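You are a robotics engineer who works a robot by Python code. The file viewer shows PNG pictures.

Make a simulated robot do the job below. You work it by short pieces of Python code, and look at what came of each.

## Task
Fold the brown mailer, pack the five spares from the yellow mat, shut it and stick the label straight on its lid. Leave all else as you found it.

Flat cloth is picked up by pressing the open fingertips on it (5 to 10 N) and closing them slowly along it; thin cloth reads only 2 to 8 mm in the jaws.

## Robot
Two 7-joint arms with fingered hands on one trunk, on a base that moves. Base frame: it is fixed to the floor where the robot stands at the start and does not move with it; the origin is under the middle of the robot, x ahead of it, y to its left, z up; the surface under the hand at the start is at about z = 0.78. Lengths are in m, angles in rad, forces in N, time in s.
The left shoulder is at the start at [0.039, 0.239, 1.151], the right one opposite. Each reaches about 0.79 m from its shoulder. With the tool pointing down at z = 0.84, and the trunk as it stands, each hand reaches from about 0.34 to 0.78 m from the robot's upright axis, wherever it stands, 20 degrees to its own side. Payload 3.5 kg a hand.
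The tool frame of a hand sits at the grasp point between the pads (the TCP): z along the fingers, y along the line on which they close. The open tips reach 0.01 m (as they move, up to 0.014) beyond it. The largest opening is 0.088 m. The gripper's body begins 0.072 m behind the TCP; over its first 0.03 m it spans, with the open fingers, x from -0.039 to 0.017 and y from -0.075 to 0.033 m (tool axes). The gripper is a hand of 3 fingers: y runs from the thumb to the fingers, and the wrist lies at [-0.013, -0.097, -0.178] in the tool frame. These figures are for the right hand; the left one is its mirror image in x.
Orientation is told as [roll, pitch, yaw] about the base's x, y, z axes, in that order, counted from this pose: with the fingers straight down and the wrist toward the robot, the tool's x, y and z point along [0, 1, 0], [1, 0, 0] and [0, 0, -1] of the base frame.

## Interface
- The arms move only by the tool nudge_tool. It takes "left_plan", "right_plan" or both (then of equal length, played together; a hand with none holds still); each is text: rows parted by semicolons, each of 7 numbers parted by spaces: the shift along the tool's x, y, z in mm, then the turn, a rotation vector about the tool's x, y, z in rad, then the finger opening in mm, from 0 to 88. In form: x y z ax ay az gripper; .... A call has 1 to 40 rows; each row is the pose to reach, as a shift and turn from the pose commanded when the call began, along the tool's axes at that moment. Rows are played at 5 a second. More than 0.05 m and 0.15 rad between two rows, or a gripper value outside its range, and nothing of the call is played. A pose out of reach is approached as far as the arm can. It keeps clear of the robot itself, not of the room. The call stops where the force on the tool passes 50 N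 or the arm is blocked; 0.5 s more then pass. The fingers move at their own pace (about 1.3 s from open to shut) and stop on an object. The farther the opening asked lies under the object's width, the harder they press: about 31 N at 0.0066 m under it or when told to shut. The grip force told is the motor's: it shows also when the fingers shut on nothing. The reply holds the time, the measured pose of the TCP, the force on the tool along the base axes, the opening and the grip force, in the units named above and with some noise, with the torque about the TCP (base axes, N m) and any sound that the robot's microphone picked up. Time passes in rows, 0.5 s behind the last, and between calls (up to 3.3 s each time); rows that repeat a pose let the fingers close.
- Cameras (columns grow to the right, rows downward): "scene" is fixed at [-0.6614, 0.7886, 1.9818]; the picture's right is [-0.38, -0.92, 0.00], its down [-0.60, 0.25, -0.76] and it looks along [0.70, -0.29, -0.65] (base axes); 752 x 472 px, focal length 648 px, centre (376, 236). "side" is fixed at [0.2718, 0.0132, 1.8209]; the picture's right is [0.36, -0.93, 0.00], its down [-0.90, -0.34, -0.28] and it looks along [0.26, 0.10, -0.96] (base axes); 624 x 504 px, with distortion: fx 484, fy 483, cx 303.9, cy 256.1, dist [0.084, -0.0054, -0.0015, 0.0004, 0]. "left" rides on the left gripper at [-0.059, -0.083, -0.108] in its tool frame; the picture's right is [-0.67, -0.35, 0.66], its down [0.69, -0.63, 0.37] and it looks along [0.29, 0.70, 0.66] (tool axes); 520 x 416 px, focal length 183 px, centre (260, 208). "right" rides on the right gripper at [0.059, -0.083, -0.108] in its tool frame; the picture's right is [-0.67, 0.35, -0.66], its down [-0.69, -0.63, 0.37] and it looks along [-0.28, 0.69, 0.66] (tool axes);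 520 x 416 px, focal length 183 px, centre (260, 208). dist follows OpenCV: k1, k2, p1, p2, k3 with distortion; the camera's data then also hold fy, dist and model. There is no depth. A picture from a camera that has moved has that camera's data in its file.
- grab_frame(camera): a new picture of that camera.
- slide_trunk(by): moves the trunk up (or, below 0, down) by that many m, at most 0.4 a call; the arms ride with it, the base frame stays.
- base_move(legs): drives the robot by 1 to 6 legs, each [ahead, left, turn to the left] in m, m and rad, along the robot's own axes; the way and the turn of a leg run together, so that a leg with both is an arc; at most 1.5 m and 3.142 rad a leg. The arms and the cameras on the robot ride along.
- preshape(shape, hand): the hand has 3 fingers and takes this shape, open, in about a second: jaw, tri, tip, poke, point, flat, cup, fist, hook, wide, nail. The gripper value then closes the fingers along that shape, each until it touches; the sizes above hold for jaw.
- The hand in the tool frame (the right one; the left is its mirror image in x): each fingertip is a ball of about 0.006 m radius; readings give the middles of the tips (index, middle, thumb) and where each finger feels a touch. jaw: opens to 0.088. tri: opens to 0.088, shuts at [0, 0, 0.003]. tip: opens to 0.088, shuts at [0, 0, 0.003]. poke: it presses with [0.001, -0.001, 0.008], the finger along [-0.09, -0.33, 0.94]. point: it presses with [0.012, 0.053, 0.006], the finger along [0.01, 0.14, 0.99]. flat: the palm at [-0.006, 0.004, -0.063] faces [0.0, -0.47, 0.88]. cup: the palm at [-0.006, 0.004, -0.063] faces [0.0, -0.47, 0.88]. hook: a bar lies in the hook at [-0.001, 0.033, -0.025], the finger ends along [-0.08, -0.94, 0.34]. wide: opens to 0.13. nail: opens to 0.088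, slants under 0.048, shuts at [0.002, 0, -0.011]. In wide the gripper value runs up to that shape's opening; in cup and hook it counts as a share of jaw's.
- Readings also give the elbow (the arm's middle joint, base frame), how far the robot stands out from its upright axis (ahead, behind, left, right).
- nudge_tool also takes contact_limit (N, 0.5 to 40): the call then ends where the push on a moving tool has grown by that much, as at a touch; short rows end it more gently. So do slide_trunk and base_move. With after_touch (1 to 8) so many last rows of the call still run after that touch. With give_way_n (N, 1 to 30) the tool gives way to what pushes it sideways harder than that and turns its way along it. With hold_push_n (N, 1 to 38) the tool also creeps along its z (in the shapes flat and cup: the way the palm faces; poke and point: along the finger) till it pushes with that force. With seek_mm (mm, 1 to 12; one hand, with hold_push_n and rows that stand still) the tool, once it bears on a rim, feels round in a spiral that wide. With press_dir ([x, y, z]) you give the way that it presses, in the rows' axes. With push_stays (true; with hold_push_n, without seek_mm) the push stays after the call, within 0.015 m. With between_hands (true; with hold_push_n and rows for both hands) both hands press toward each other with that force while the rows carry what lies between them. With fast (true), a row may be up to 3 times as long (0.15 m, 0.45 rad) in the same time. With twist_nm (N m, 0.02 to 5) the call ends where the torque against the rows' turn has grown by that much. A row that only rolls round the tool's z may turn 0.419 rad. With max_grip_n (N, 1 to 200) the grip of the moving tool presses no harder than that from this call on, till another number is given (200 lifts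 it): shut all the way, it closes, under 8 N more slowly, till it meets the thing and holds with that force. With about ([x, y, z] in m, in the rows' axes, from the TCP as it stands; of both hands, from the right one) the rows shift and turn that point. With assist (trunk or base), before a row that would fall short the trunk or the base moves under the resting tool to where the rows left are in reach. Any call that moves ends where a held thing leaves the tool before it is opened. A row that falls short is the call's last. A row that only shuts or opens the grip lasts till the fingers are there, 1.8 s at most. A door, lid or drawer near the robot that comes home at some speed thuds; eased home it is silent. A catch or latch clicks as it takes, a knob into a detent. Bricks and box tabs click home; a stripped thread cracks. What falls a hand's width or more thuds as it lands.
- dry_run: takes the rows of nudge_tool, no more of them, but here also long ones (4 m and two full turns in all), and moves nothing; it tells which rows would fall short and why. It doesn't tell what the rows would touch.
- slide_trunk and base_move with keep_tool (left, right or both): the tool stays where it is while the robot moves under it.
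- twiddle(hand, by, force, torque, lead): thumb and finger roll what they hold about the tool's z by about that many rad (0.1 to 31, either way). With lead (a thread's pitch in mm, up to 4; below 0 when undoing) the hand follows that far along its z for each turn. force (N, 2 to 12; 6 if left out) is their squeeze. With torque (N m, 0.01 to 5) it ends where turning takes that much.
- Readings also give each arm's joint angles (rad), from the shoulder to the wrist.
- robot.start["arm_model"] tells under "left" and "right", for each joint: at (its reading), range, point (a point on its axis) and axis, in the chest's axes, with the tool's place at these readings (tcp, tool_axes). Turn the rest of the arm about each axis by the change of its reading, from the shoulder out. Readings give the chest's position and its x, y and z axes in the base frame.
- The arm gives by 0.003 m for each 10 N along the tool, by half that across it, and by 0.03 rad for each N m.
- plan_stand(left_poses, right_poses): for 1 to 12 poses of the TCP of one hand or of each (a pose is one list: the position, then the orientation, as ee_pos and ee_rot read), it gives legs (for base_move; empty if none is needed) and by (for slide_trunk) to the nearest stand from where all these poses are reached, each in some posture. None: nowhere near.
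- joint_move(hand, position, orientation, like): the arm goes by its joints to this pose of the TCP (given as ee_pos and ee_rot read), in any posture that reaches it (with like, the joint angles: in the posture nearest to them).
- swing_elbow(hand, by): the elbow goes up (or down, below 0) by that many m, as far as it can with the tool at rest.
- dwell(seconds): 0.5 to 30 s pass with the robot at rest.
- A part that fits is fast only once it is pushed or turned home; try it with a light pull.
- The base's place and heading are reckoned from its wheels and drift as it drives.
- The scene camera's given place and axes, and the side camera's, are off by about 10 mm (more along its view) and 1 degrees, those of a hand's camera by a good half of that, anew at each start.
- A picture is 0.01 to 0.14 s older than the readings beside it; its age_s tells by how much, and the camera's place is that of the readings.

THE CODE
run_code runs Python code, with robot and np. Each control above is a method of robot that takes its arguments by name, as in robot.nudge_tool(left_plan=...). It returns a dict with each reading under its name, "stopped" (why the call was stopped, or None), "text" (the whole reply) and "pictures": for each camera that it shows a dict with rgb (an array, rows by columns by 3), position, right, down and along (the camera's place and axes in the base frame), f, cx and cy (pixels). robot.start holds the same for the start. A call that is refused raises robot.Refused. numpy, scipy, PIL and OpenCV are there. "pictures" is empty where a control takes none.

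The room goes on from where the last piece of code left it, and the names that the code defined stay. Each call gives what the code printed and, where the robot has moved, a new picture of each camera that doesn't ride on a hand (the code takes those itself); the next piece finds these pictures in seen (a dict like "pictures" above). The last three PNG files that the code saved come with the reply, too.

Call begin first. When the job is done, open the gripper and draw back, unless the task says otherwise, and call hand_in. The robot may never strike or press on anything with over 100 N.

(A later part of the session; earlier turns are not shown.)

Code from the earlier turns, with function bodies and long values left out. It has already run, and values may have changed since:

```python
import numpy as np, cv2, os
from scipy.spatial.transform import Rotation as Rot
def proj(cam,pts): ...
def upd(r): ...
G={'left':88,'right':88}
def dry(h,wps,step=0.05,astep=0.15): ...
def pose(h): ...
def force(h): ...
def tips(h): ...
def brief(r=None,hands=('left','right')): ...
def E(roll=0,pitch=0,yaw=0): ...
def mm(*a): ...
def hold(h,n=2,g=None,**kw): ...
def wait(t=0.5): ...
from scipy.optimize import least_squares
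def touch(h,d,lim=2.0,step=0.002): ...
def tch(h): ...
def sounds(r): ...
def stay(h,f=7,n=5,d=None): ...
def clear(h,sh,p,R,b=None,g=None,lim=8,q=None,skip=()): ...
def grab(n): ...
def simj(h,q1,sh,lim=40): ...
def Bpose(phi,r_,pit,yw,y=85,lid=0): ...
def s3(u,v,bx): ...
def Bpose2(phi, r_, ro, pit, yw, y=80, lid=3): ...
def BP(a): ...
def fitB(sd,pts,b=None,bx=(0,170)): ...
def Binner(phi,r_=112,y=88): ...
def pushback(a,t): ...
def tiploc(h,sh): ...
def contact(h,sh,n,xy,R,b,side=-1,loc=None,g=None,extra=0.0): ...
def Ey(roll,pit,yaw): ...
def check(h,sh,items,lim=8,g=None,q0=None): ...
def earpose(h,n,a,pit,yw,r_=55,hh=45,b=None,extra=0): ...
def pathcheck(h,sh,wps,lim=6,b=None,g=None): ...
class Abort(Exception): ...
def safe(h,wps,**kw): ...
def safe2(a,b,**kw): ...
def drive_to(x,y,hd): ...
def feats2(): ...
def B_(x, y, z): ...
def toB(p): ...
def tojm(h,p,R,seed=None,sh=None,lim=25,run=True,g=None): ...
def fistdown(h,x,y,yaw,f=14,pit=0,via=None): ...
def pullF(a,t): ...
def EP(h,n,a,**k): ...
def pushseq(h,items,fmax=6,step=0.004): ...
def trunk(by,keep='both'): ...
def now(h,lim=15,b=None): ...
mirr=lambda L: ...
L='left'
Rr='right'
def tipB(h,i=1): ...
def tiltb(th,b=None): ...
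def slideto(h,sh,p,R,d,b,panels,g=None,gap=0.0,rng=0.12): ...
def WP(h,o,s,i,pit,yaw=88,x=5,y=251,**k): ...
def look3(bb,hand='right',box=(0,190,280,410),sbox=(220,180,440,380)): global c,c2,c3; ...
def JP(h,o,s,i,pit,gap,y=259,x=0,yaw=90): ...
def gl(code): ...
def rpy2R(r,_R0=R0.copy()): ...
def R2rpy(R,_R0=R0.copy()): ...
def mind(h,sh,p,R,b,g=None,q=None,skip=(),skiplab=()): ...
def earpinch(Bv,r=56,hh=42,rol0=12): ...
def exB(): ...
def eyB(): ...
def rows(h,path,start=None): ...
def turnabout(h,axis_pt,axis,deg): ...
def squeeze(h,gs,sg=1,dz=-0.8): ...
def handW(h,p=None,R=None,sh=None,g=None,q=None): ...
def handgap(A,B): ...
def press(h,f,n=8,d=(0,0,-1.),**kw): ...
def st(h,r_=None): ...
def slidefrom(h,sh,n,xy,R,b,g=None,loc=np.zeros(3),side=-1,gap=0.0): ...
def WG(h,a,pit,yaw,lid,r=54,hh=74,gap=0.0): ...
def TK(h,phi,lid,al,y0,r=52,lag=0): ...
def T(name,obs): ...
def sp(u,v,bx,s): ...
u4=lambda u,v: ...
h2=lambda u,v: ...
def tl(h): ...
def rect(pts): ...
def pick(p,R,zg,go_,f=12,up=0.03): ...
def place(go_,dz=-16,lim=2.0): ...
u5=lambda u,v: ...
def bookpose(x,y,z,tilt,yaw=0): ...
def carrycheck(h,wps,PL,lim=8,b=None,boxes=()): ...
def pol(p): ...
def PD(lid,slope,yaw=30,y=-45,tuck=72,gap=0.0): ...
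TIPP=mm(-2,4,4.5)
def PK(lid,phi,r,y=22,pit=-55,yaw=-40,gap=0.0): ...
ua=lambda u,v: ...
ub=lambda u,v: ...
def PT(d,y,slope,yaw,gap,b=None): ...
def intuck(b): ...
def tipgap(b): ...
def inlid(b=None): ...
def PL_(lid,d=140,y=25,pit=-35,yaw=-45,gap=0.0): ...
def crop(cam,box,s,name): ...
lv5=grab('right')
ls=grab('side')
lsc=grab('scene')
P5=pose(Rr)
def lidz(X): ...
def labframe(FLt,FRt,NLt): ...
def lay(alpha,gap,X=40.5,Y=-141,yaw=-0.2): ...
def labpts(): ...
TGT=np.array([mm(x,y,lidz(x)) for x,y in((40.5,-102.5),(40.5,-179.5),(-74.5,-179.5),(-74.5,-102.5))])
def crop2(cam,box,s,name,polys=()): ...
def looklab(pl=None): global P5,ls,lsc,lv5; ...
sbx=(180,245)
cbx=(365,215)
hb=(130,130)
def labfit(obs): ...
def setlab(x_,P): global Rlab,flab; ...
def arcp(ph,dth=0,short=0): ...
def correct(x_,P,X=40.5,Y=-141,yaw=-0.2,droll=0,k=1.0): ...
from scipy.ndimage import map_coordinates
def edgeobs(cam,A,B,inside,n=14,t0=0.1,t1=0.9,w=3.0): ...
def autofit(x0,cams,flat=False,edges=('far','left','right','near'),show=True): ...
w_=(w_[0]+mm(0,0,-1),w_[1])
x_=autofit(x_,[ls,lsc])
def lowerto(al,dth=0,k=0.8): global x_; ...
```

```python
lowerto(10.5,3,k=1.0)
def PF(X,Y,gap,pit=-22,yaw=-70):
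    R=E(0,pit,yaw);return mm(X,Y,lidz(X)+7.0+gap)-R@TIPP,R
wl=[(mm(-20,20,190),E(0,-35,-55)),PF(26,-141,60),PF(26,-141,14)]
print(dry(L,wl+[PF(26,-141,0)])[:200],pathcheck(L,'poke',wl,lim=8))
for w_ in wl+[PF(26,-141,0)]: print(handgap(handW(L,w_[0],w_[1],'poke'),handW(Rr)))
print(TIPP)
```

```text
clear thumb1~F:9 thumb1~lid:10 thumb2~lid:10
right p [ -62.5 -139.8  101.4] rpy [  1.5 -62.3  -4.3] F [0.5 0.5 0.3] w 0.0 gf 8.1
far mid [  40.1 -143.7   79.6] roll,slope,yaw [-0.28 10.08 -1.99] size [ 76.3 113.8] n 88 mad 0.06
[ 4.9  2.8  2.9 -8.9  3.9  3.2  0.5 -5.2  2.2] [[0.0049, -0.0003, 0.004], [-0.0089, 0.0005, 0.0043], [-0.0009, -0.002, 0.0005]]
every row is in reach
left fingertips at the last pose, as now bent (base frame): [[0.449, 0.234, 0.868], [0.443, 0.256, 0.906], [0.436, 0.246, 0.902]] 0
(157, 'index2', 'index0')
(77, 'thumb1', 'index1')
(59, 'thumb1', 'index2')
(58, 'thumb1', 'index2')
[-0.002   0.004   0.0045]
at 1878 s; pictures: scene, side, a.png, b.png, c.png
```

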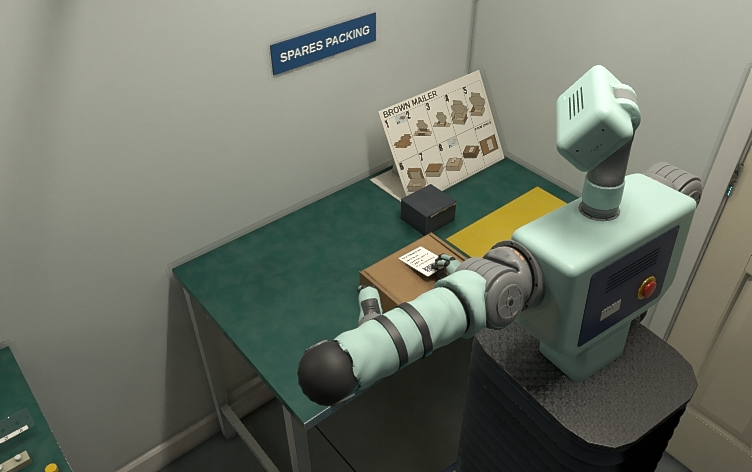

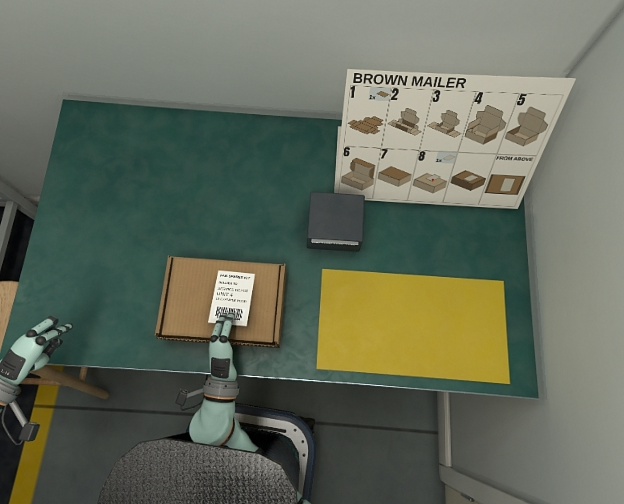

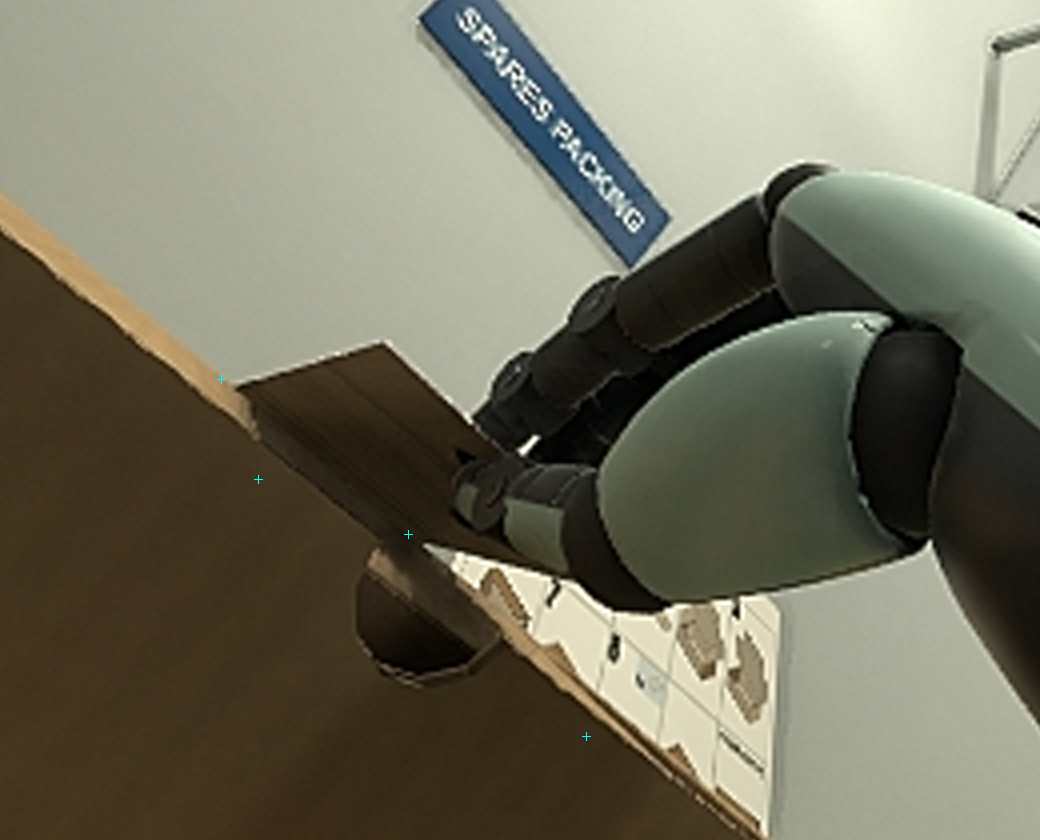

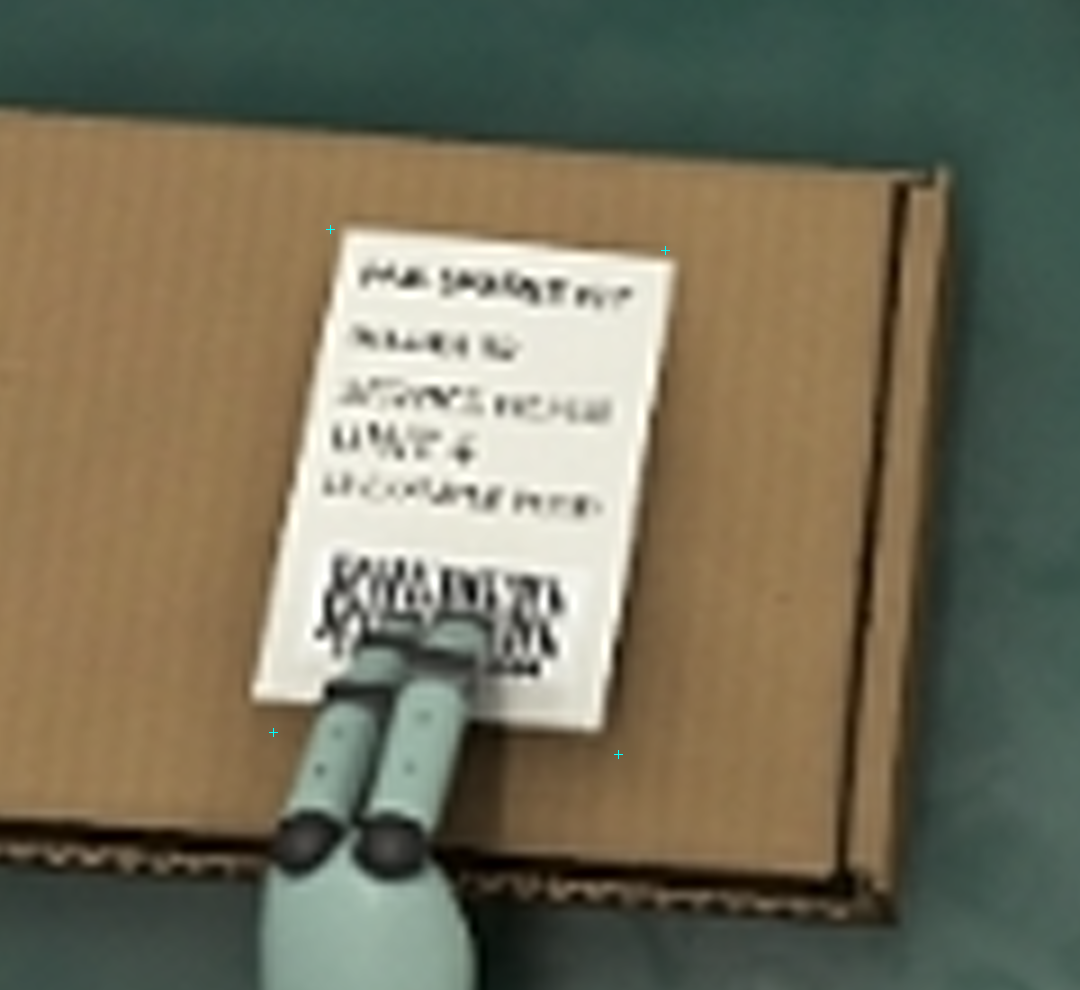

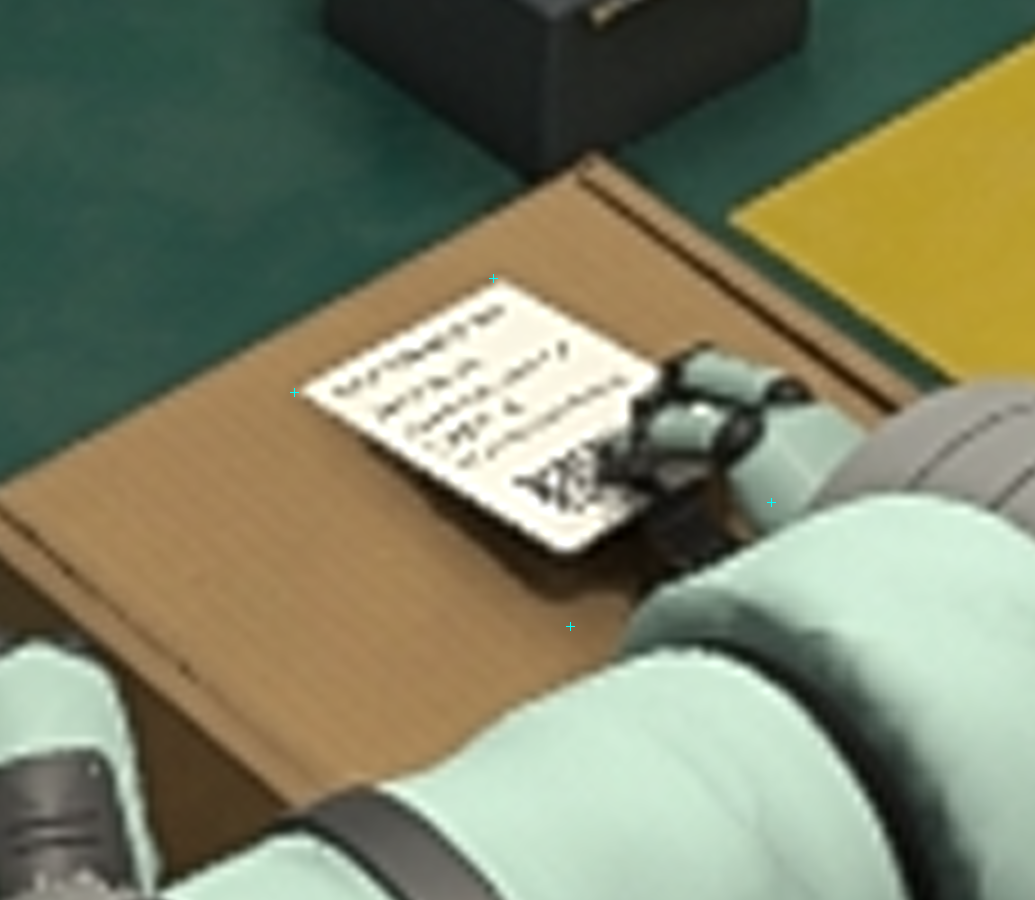

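```python
def nud(h,d,yaw=0,n=3,g=None):
    R=pose(h)[1];t=R.T@np.array(d,float);a=R.T@np.array([0,0,np.radians(yaw)]);g=G[h] if g is None else g
    rws=['%.3f %.3f %.3f %.5f %.5f %.5f %.1f'%(*(t*k/n),*(a*k/n),g) for k in range(1,n+1)]
    r=upd(robot.nudge_tool(**{h+'_plan':'; '.join(rws+rws[-1:])}));G[h]=g;sounds(r)
    if r['stopped']: print(r['stopped'])
    return r
for it in range(3):
    e=-0.2-x_[5]
    if abs(e)<0.35: break
    nud(Rr,(0,-1.8*e*0.5,0),yaw=0.8*e);wait(0.5);looklab([(TGT,(0,255,255))]);x_=autofit(x_,[ls,lsc])
brief(hands=[Rr])
```

```text
far mid [  40.9 -142.4   79.6] roll,slope,yaw [-0.22  9.21 -0.37] size [ 76.4 113.7] n 88 mad 0.05
right p [ -62.7 -140.6   98.8] rpy [  0.9 -62.3  -2.7] F [ 0.6 -0.2  0.2] w 0.0 gf 8.3
at 1879 s; pictures: scene, side, a.png, b.png, c.png
```

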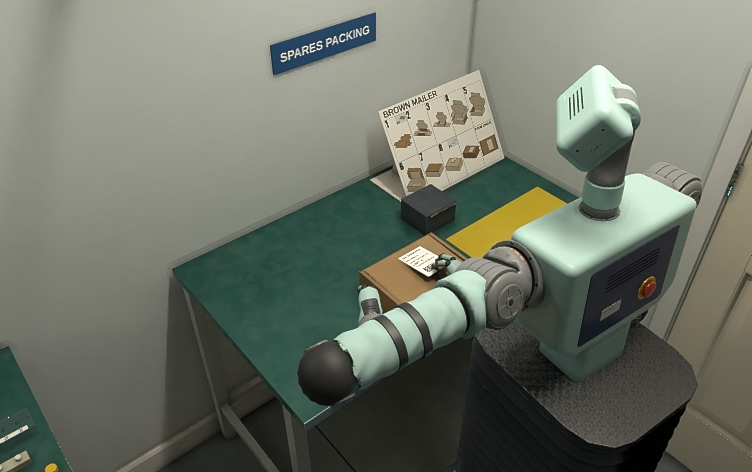

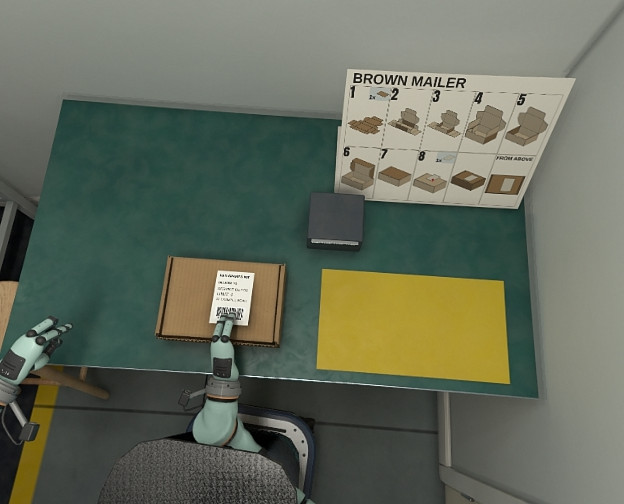

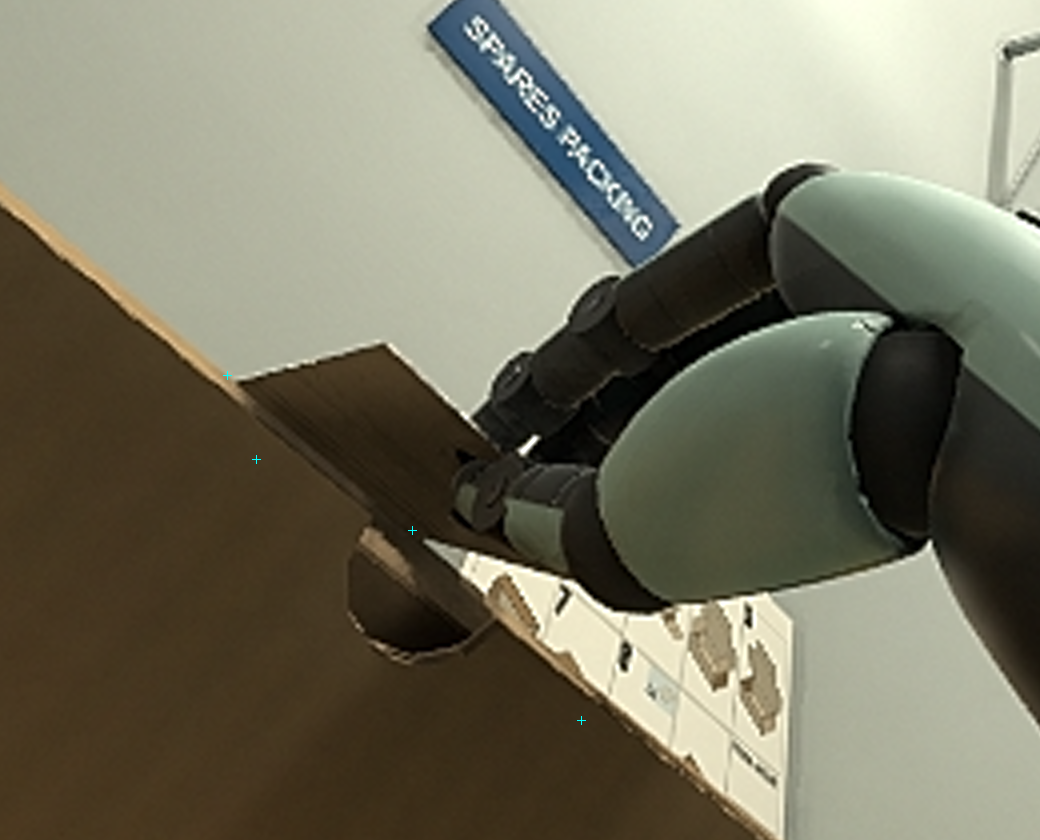

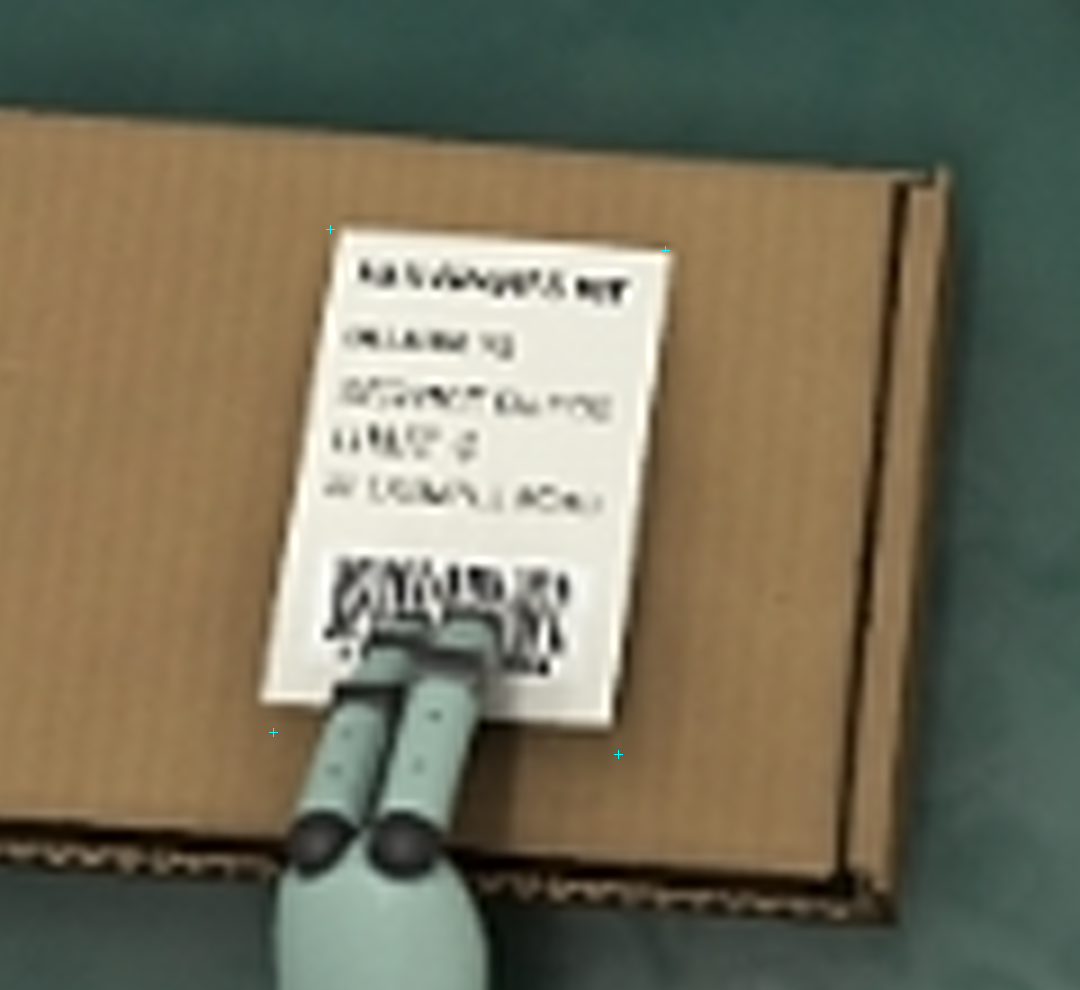

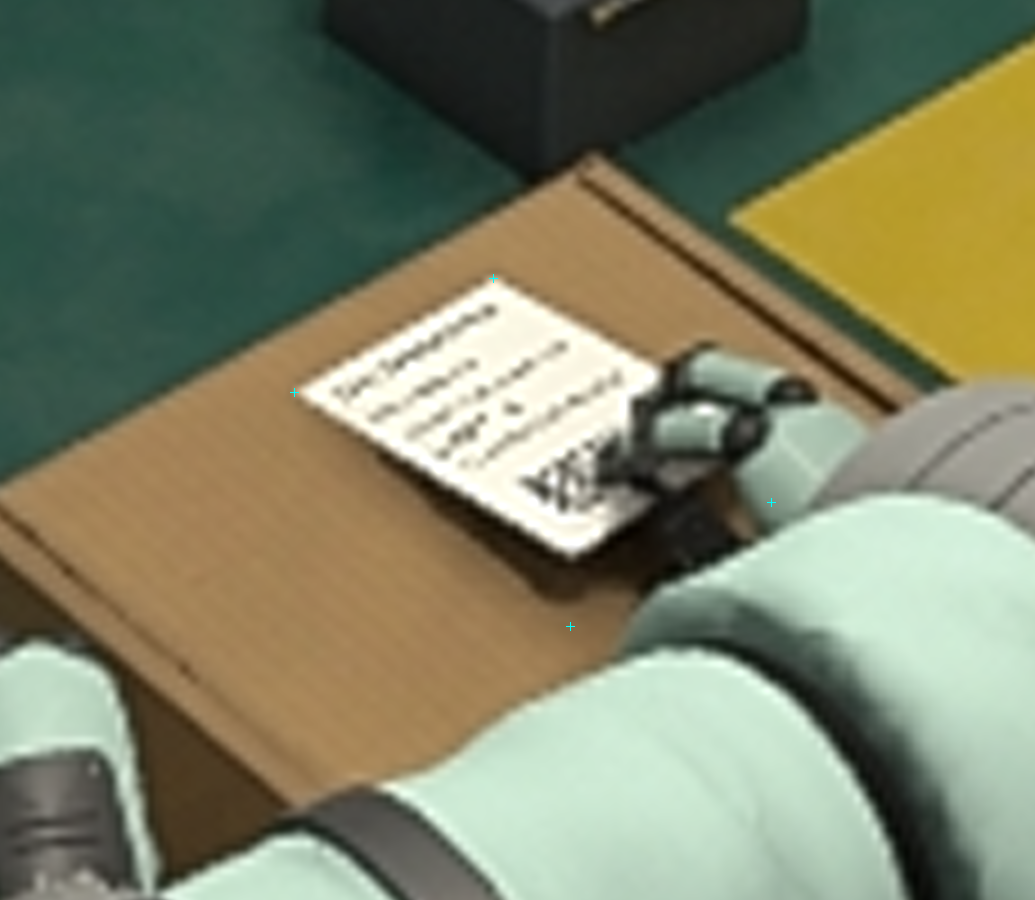

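```python
wl=[(mm(-20,20,190),E(0,-35,-55)),PF(27,-142,60),PF(27,-142,14)]
safe(L,wl,step=0.02);wait(0.5);looklab([]);x_=autofit(x_,[ls,lsc]);print(np.round(tips(L)[0]*1000,1))
if abs(x_[5]+0.2)<0.7:
    r=touch(L,(0,0,-0.018),lim=2.0,step=0.001);brief(r);print(np.round(tips(L)[0]*1000,1),tch(L))
    r=stay(L,4,6,(0,0,-1));brief(r);print(np.round(tips(L)[0]*1000,1),tch(L))
    looklab([]);x_=autofit(x_,[ls,lsc]);crop(grab('left'),(130,110,390,320),4,'a.png')
```

```text
left p [  27.3 -132.9  104.9] rpy [ -0.3 -21.9 -69.9] F [-0.1  1.  -0.7] w 0.0 gf 0.1
far mid [  39.4 -144.8   87. ] roll,slope,yaw [ 2.3  11.35 -0.47] size [ 75.1 114.4] n 48 mad 0.09
[  26.5 -134.8  103.2]
left p [  28.3 -134.1   91. ] rpy [ -0.2 -21.9 -69.9] F [-0.9 -0.1  1. ] w 0.0 gf 0.1
right p [ -62.4 -140.7   98.7] rpy [  1.  -62.5  -2.8] F [-0.2 -0.1 -0.6] w 0.0 gf 8.0
STOPPED stopped in row 16 (left hand): the force on the tool changed by as much as was asked; the commanded pose now lies on the row's line, as far along as the tool got
[  27.  -136.1   88.8] [[-0.0029, -0.0023, 0.0066], None, None]
left p [  28.6 -134.1   89. ] rpy [ -0.1 -21.9 -69.8] F [0.7 0.5 3.2] w 0.0 gf 0.1
right p [ -62.4 -140.7   98.5] rpy [  1.  -62.5  -2.7] F [-0.2 -0.2 -0.4] w 0.0 gf 8.2
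[  27.3 -136.1   86.8] [[-0.0028, 0.0019, 0.0082], None, None]
far mid [  41.2 -144.2   82.7] roll,slope,yaw [ 4.92 10.41 -0.7 ] size [ 75.1 114.5] n 49 mad 0.08
at 1889 s; pictures: scene, side, b.png, c.png, a.png
```

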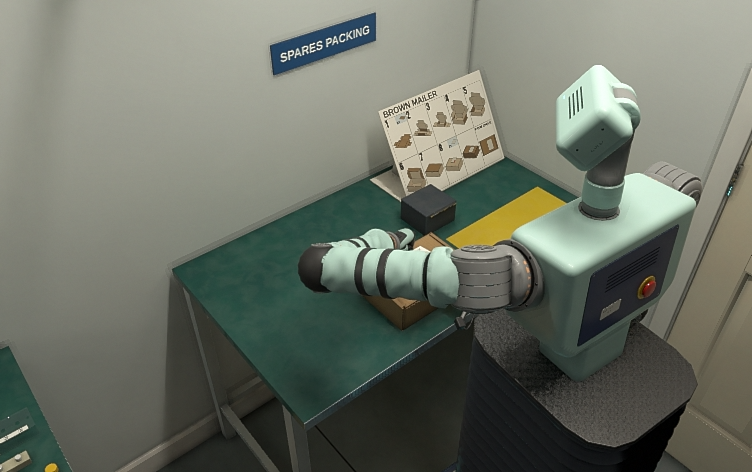

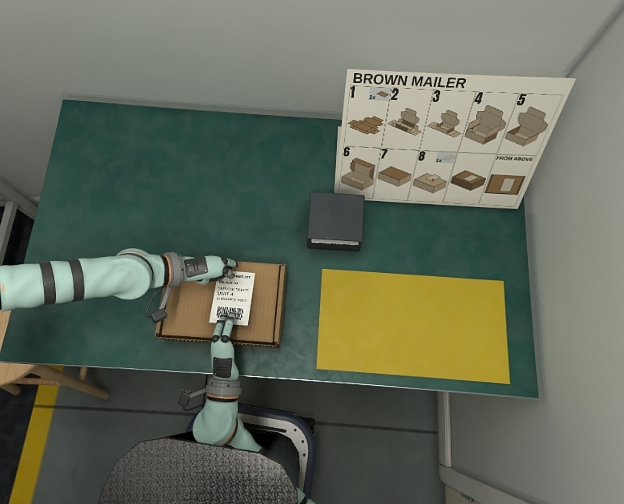

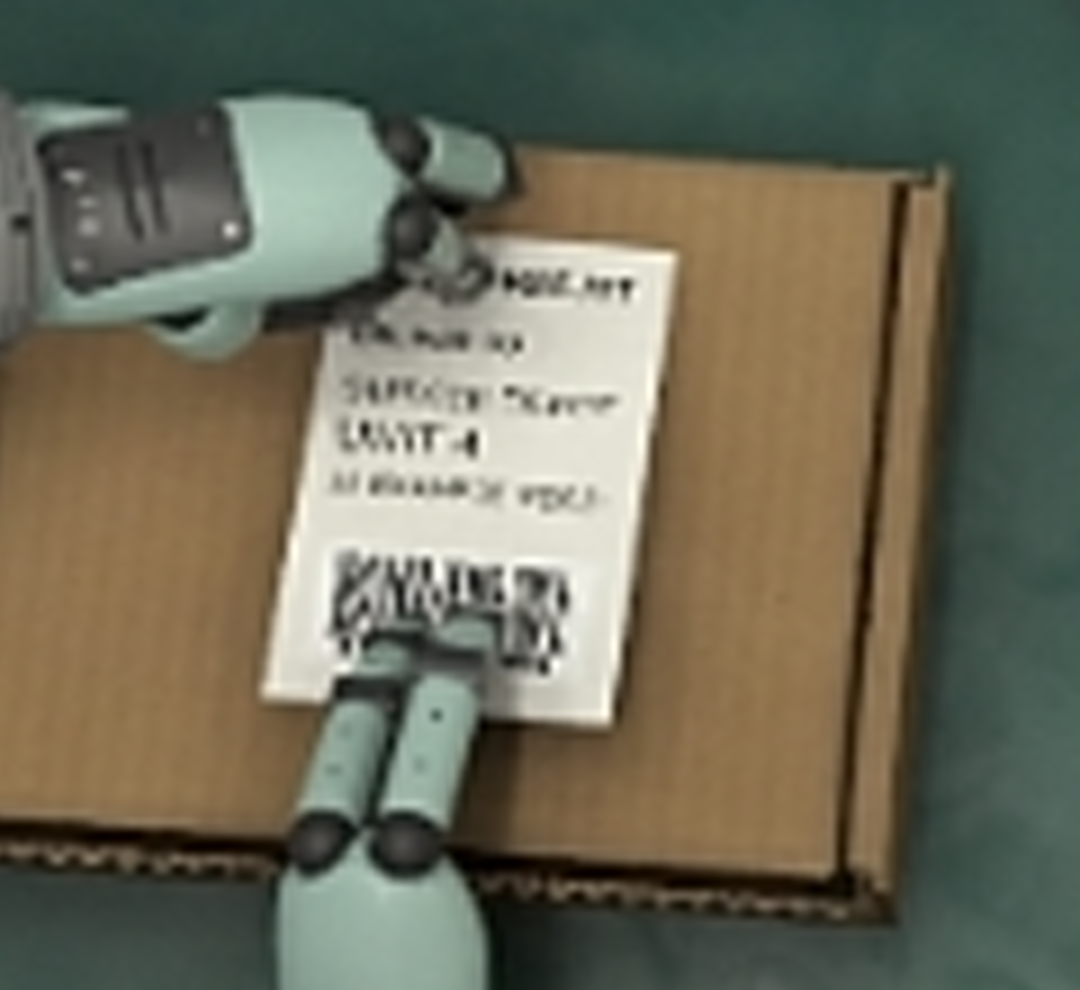

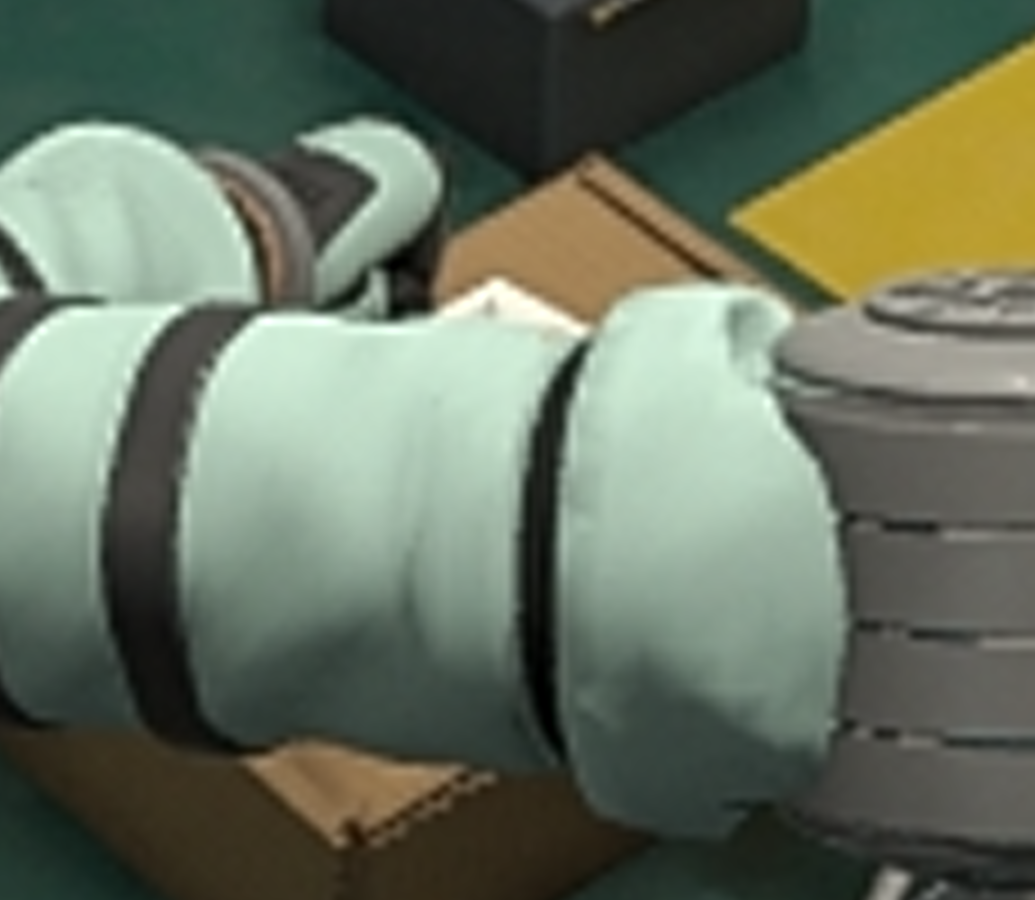

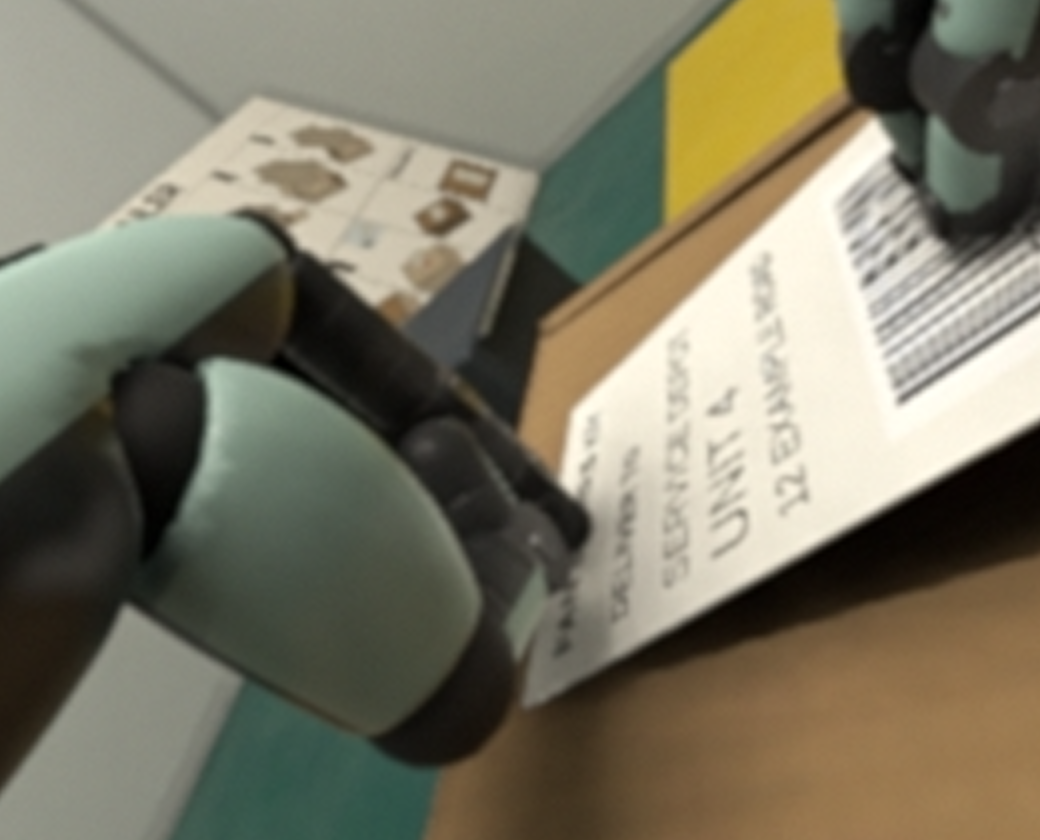

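```python
def fit2(x0,cam,slope=None,z=79.6,show=True):
    x=np.array([x0[0],x0[1],x0[5],x0[4] if slope is None else slope,76.4,113.8])
    def cor(x):
        Rw=Rot.from_euler('xyz',[-0.2,x[3],x[2]],degrees=True).as_matrix()
        return [mm(x[0],x[1],z)+Rw@mm(a,b_,0) for a,b_ in((0,x[4]/2),(0,-x[4]/2),(-x[5],-x[4]/2),(-x[5],x[4]/2))]
    sl=x[3]
    for it in range(3):
        C=cor(x);obs=[]
        for i,j in ((0,1),(1,2),(2,3),(3,0)): obs+=[(i,j)+o for o in edgeobs(cam,C[i],C[j],np.mean(C,0),n=30,t0=0.04,t1=0.96)]
        def f(x):
            C=cor(x);return np.array([(proj(cam,[C[i]+(C[j]-C[i])*t])[0]-q)@nn for i,j,t,q,nn in obs]+[(x[3]-sl)*3,(x[4]-76.4)*.3,(x[5]-113.8)*.3])
        s=least_squares(f,x,loss='cauchy',f_scale=0.15);x=s.x
    if show: print('far mid',np.round(x[:2],1),'yaw %.2f'%x[2],'slope',round(x[3],1),'size',np.round(x[4:],1),'n',len(obs),'mad',np.round(np.median(np.abs(s.fun)),2))
    return np.array([x[0],x[1],z,-0.2,x[3],x[2]])
x_=fit2(np.array([41,-143,79.6,0,9.2,-0.6]),ls,9.2)
for it in range(2):
    e=-0.2-x_[5]
    if abs(e)<0.35: break
    nud(Rr,(0,-1.55*e,0),yaw=e);wait(0.5);ls=grab('side');x_=fit2(x_,ls,9.2);brief()
```

```text
far mid [  41.4 -143.8] yaw -1.08 slope 9.2 size [ 76.3 113.7] n 76 mad 0.04
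far mid [  41.8 -143.7] yaw -0.48 slope 9.2 size [ 76.3 113.7] n 77 mad 0.05
left p [  27.9 -134.3   88.6] rpy [ -0.1 -22.2 -69.8] F [-0.1  0.1  2.7] w 0.0 gf 0.1
right p [ -62.7 -142.9  100.7] rpy [  0.7 -62.4  -1.5] F [-0.2  0.3 -0.9] w 0.0 gf 8.1
at 1891 s; pictures: scene, side
```

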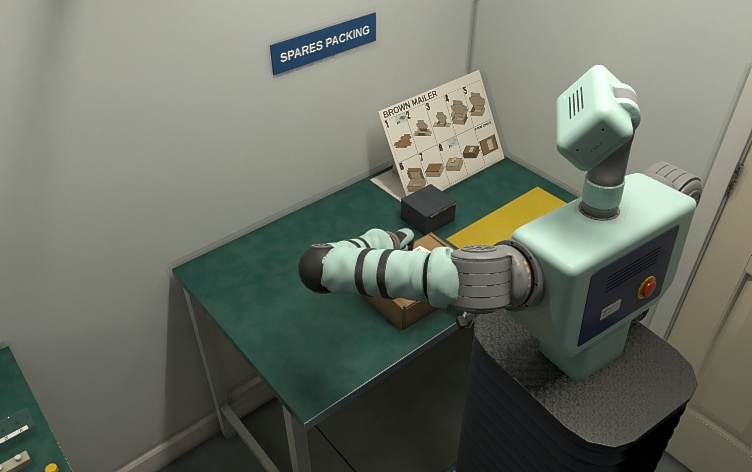

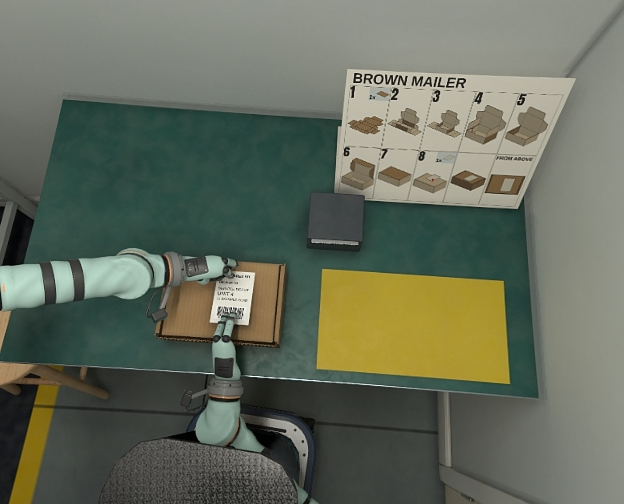

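```python
p,R=pose(Rr)
for dx in (0,-10,-20,-30): print(dx,clear(Rr,'jaw',p+mm(dx,0,0),R,g=9,lim=10))
r=hold(Rr,5,g=9);brief(r);wait(0.5);print(tl(Rr).ravel(),tch(Rr))
looklab([]);x_=fit2(x_,ls,7);crop(grab('left'),(200,60,480,340),4,'c.png')
```

```text
0 thumb1~F:7 thumb1~lid:7 thumb2~lid:7 thumb1~tuck:9 thumb2~tuck:10
-10 thumb1~F:5 thumb2~F:6 thumb2~lid:7 thumb1~lid:8 thumb1~tuck:8 thumb2~tuck:8
-20 thumb1~F:2 thumb2~F:2 thumb2~lid:8 thumb2~tuck:8
-30 thumb2~F:3 thumb1~F:6 thumb2~lid:8 thumb2~tuck:8
left p [  28.6 -134.4   90. ] rpy [ -0.2 -22.1 -69.9] F [1.2 1.6 2.4] w 0.0 gf 0.1
right p [ -62.7 -142.8  100.5] rpy [  0.8 -62.2  -1.5] F [-0.7 -0.1 -0.1] w 0.0067 gf 0.1
[ 5.1 10.3  2.8 -9.3  9.5  3.5  1.1 -9.3  1.7] [None, None, [0.0016, -0.0043, 0.0004]]
far mid [  41.7 -143.9] yaw -0.61 slope 7.0 size [ 76.4 113.2] n 76 mad 0.05
at 1894 s; pictures: scene, side, a.png, b.png, c.png
```

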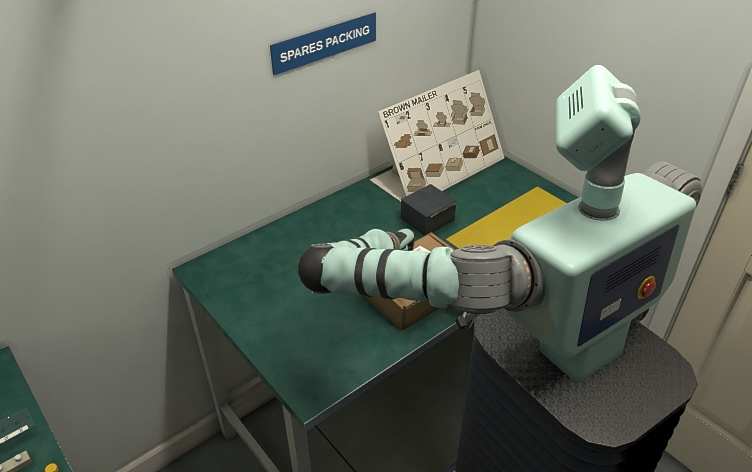

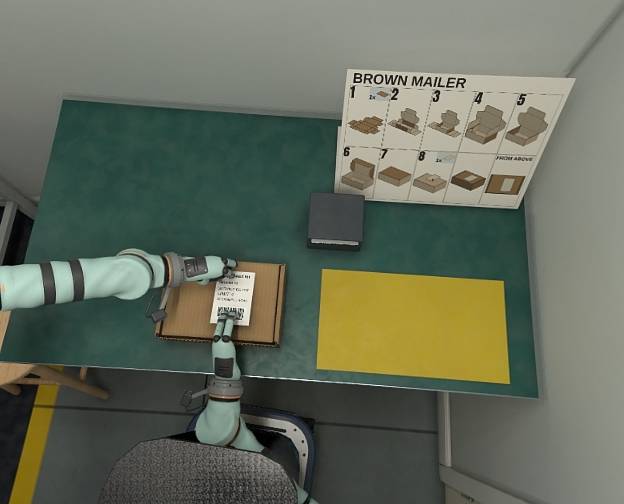

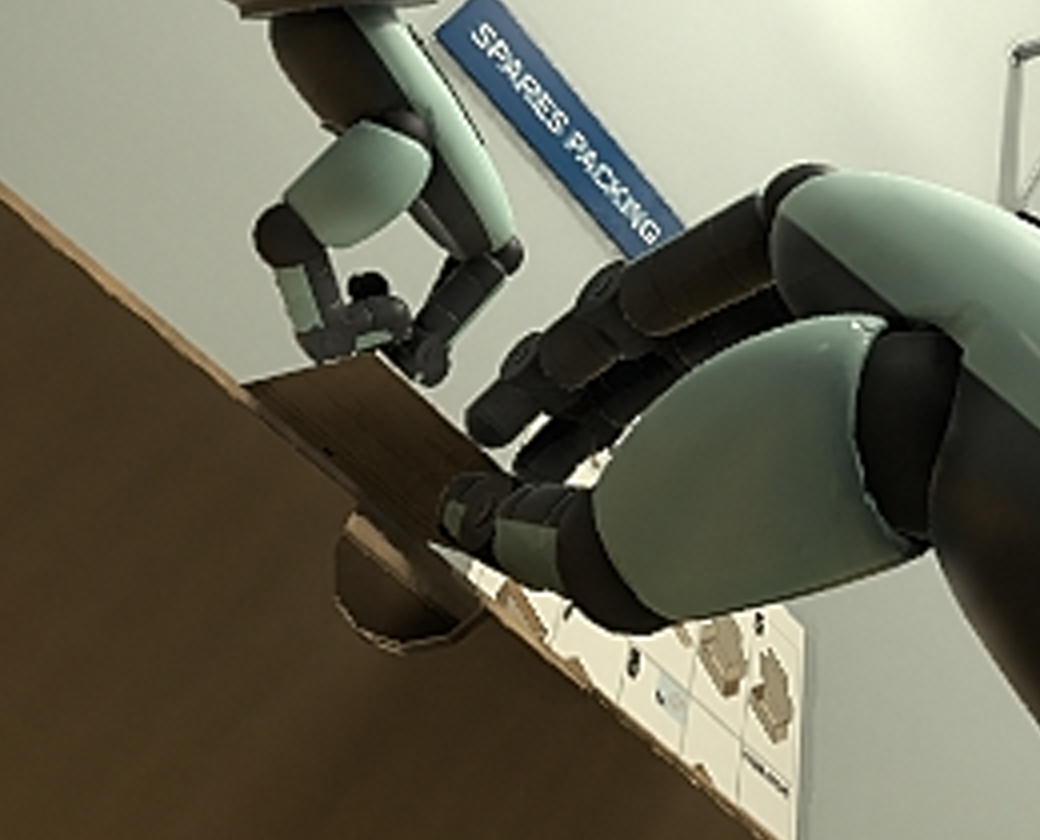

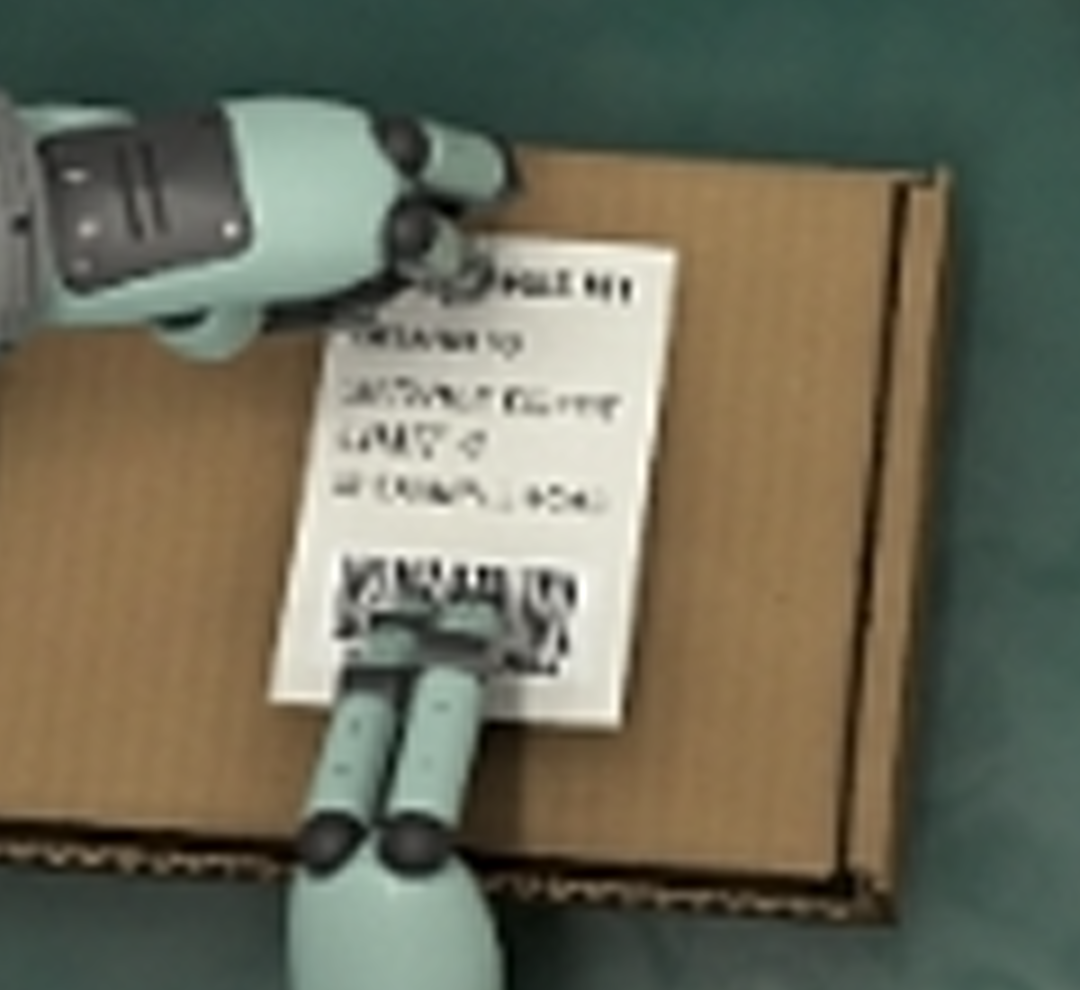

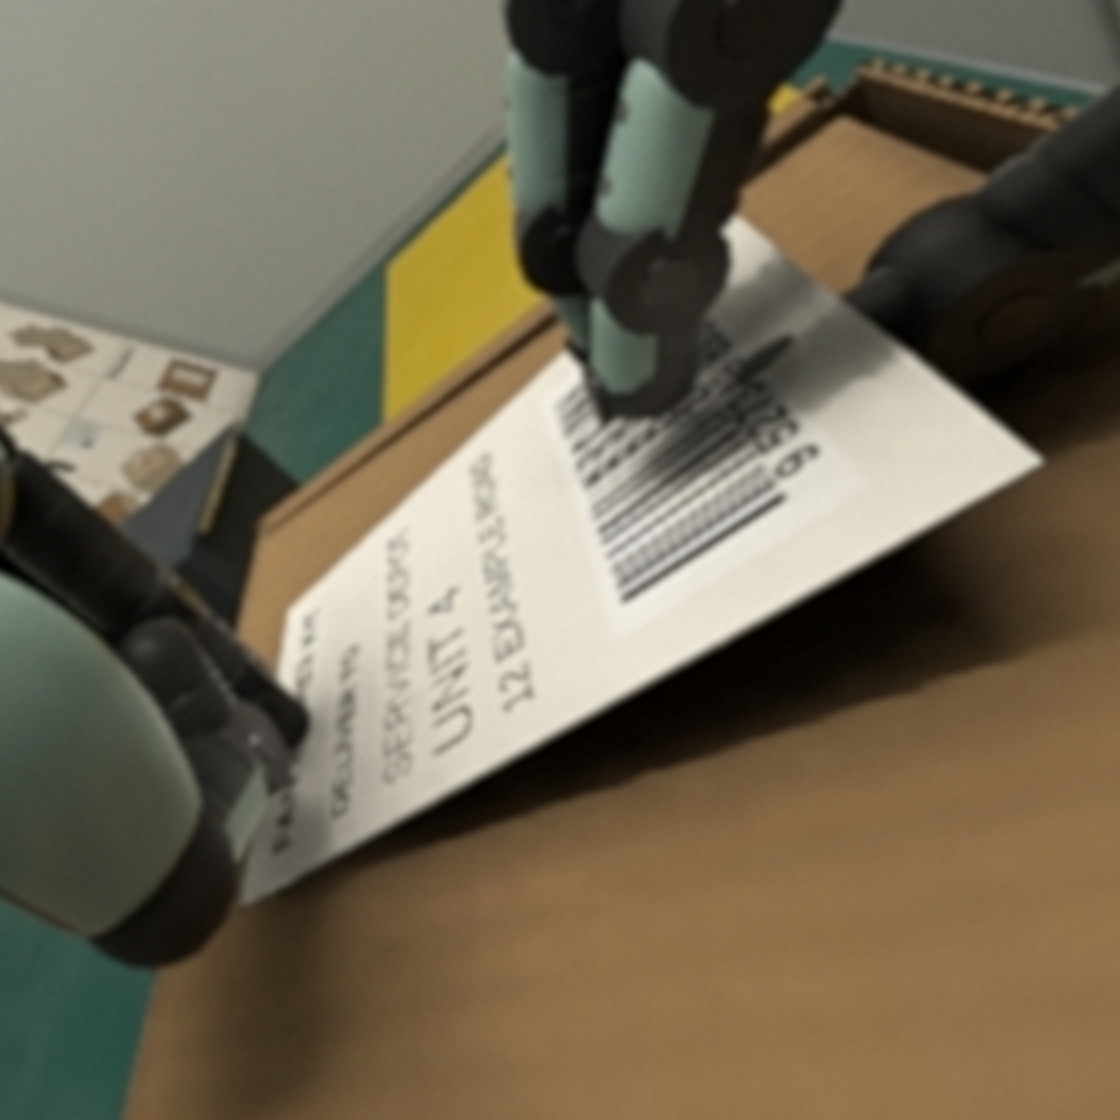

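```python
nud(Rr,(-10,-0.6,1),n=6);print(np.round(force(Rr),1),tch(Rr))
nud(Rr,(-10,0,3),n=6);print(np.round(force(Rr),1),tch(Rr))
wait(0.8);brief()
looklab([]);x_=fit2(x_,ls,-3);crop(grab('left'),(200,60,480,340),4,'c.png')
```

```text
[-0.3  0.9  0. ] [None, None, [0.0006, -0.0039, 0.0003]]
[ 0.3 -0.1  0.1] None
left p [  28.5 -133.6   87.6] rpy [ -0.1 -21.9 -69.9] F [-1.2  0.9  5.1] w 0.0 gf 0.0
right p [ -82.5 -143.9  102.9] rpy [  0.8 -62.2  -1.5] F [-0.8  0.5  0.1] w 0.0083 gf 0.0
far mid [  41.1 -143.1] yaw -0.48 slope -3.0 size [ 76.4 113.9] n 81 mad 0.05
at 1898 s; pictures: scene, side, a.png, b.png, c.png
```

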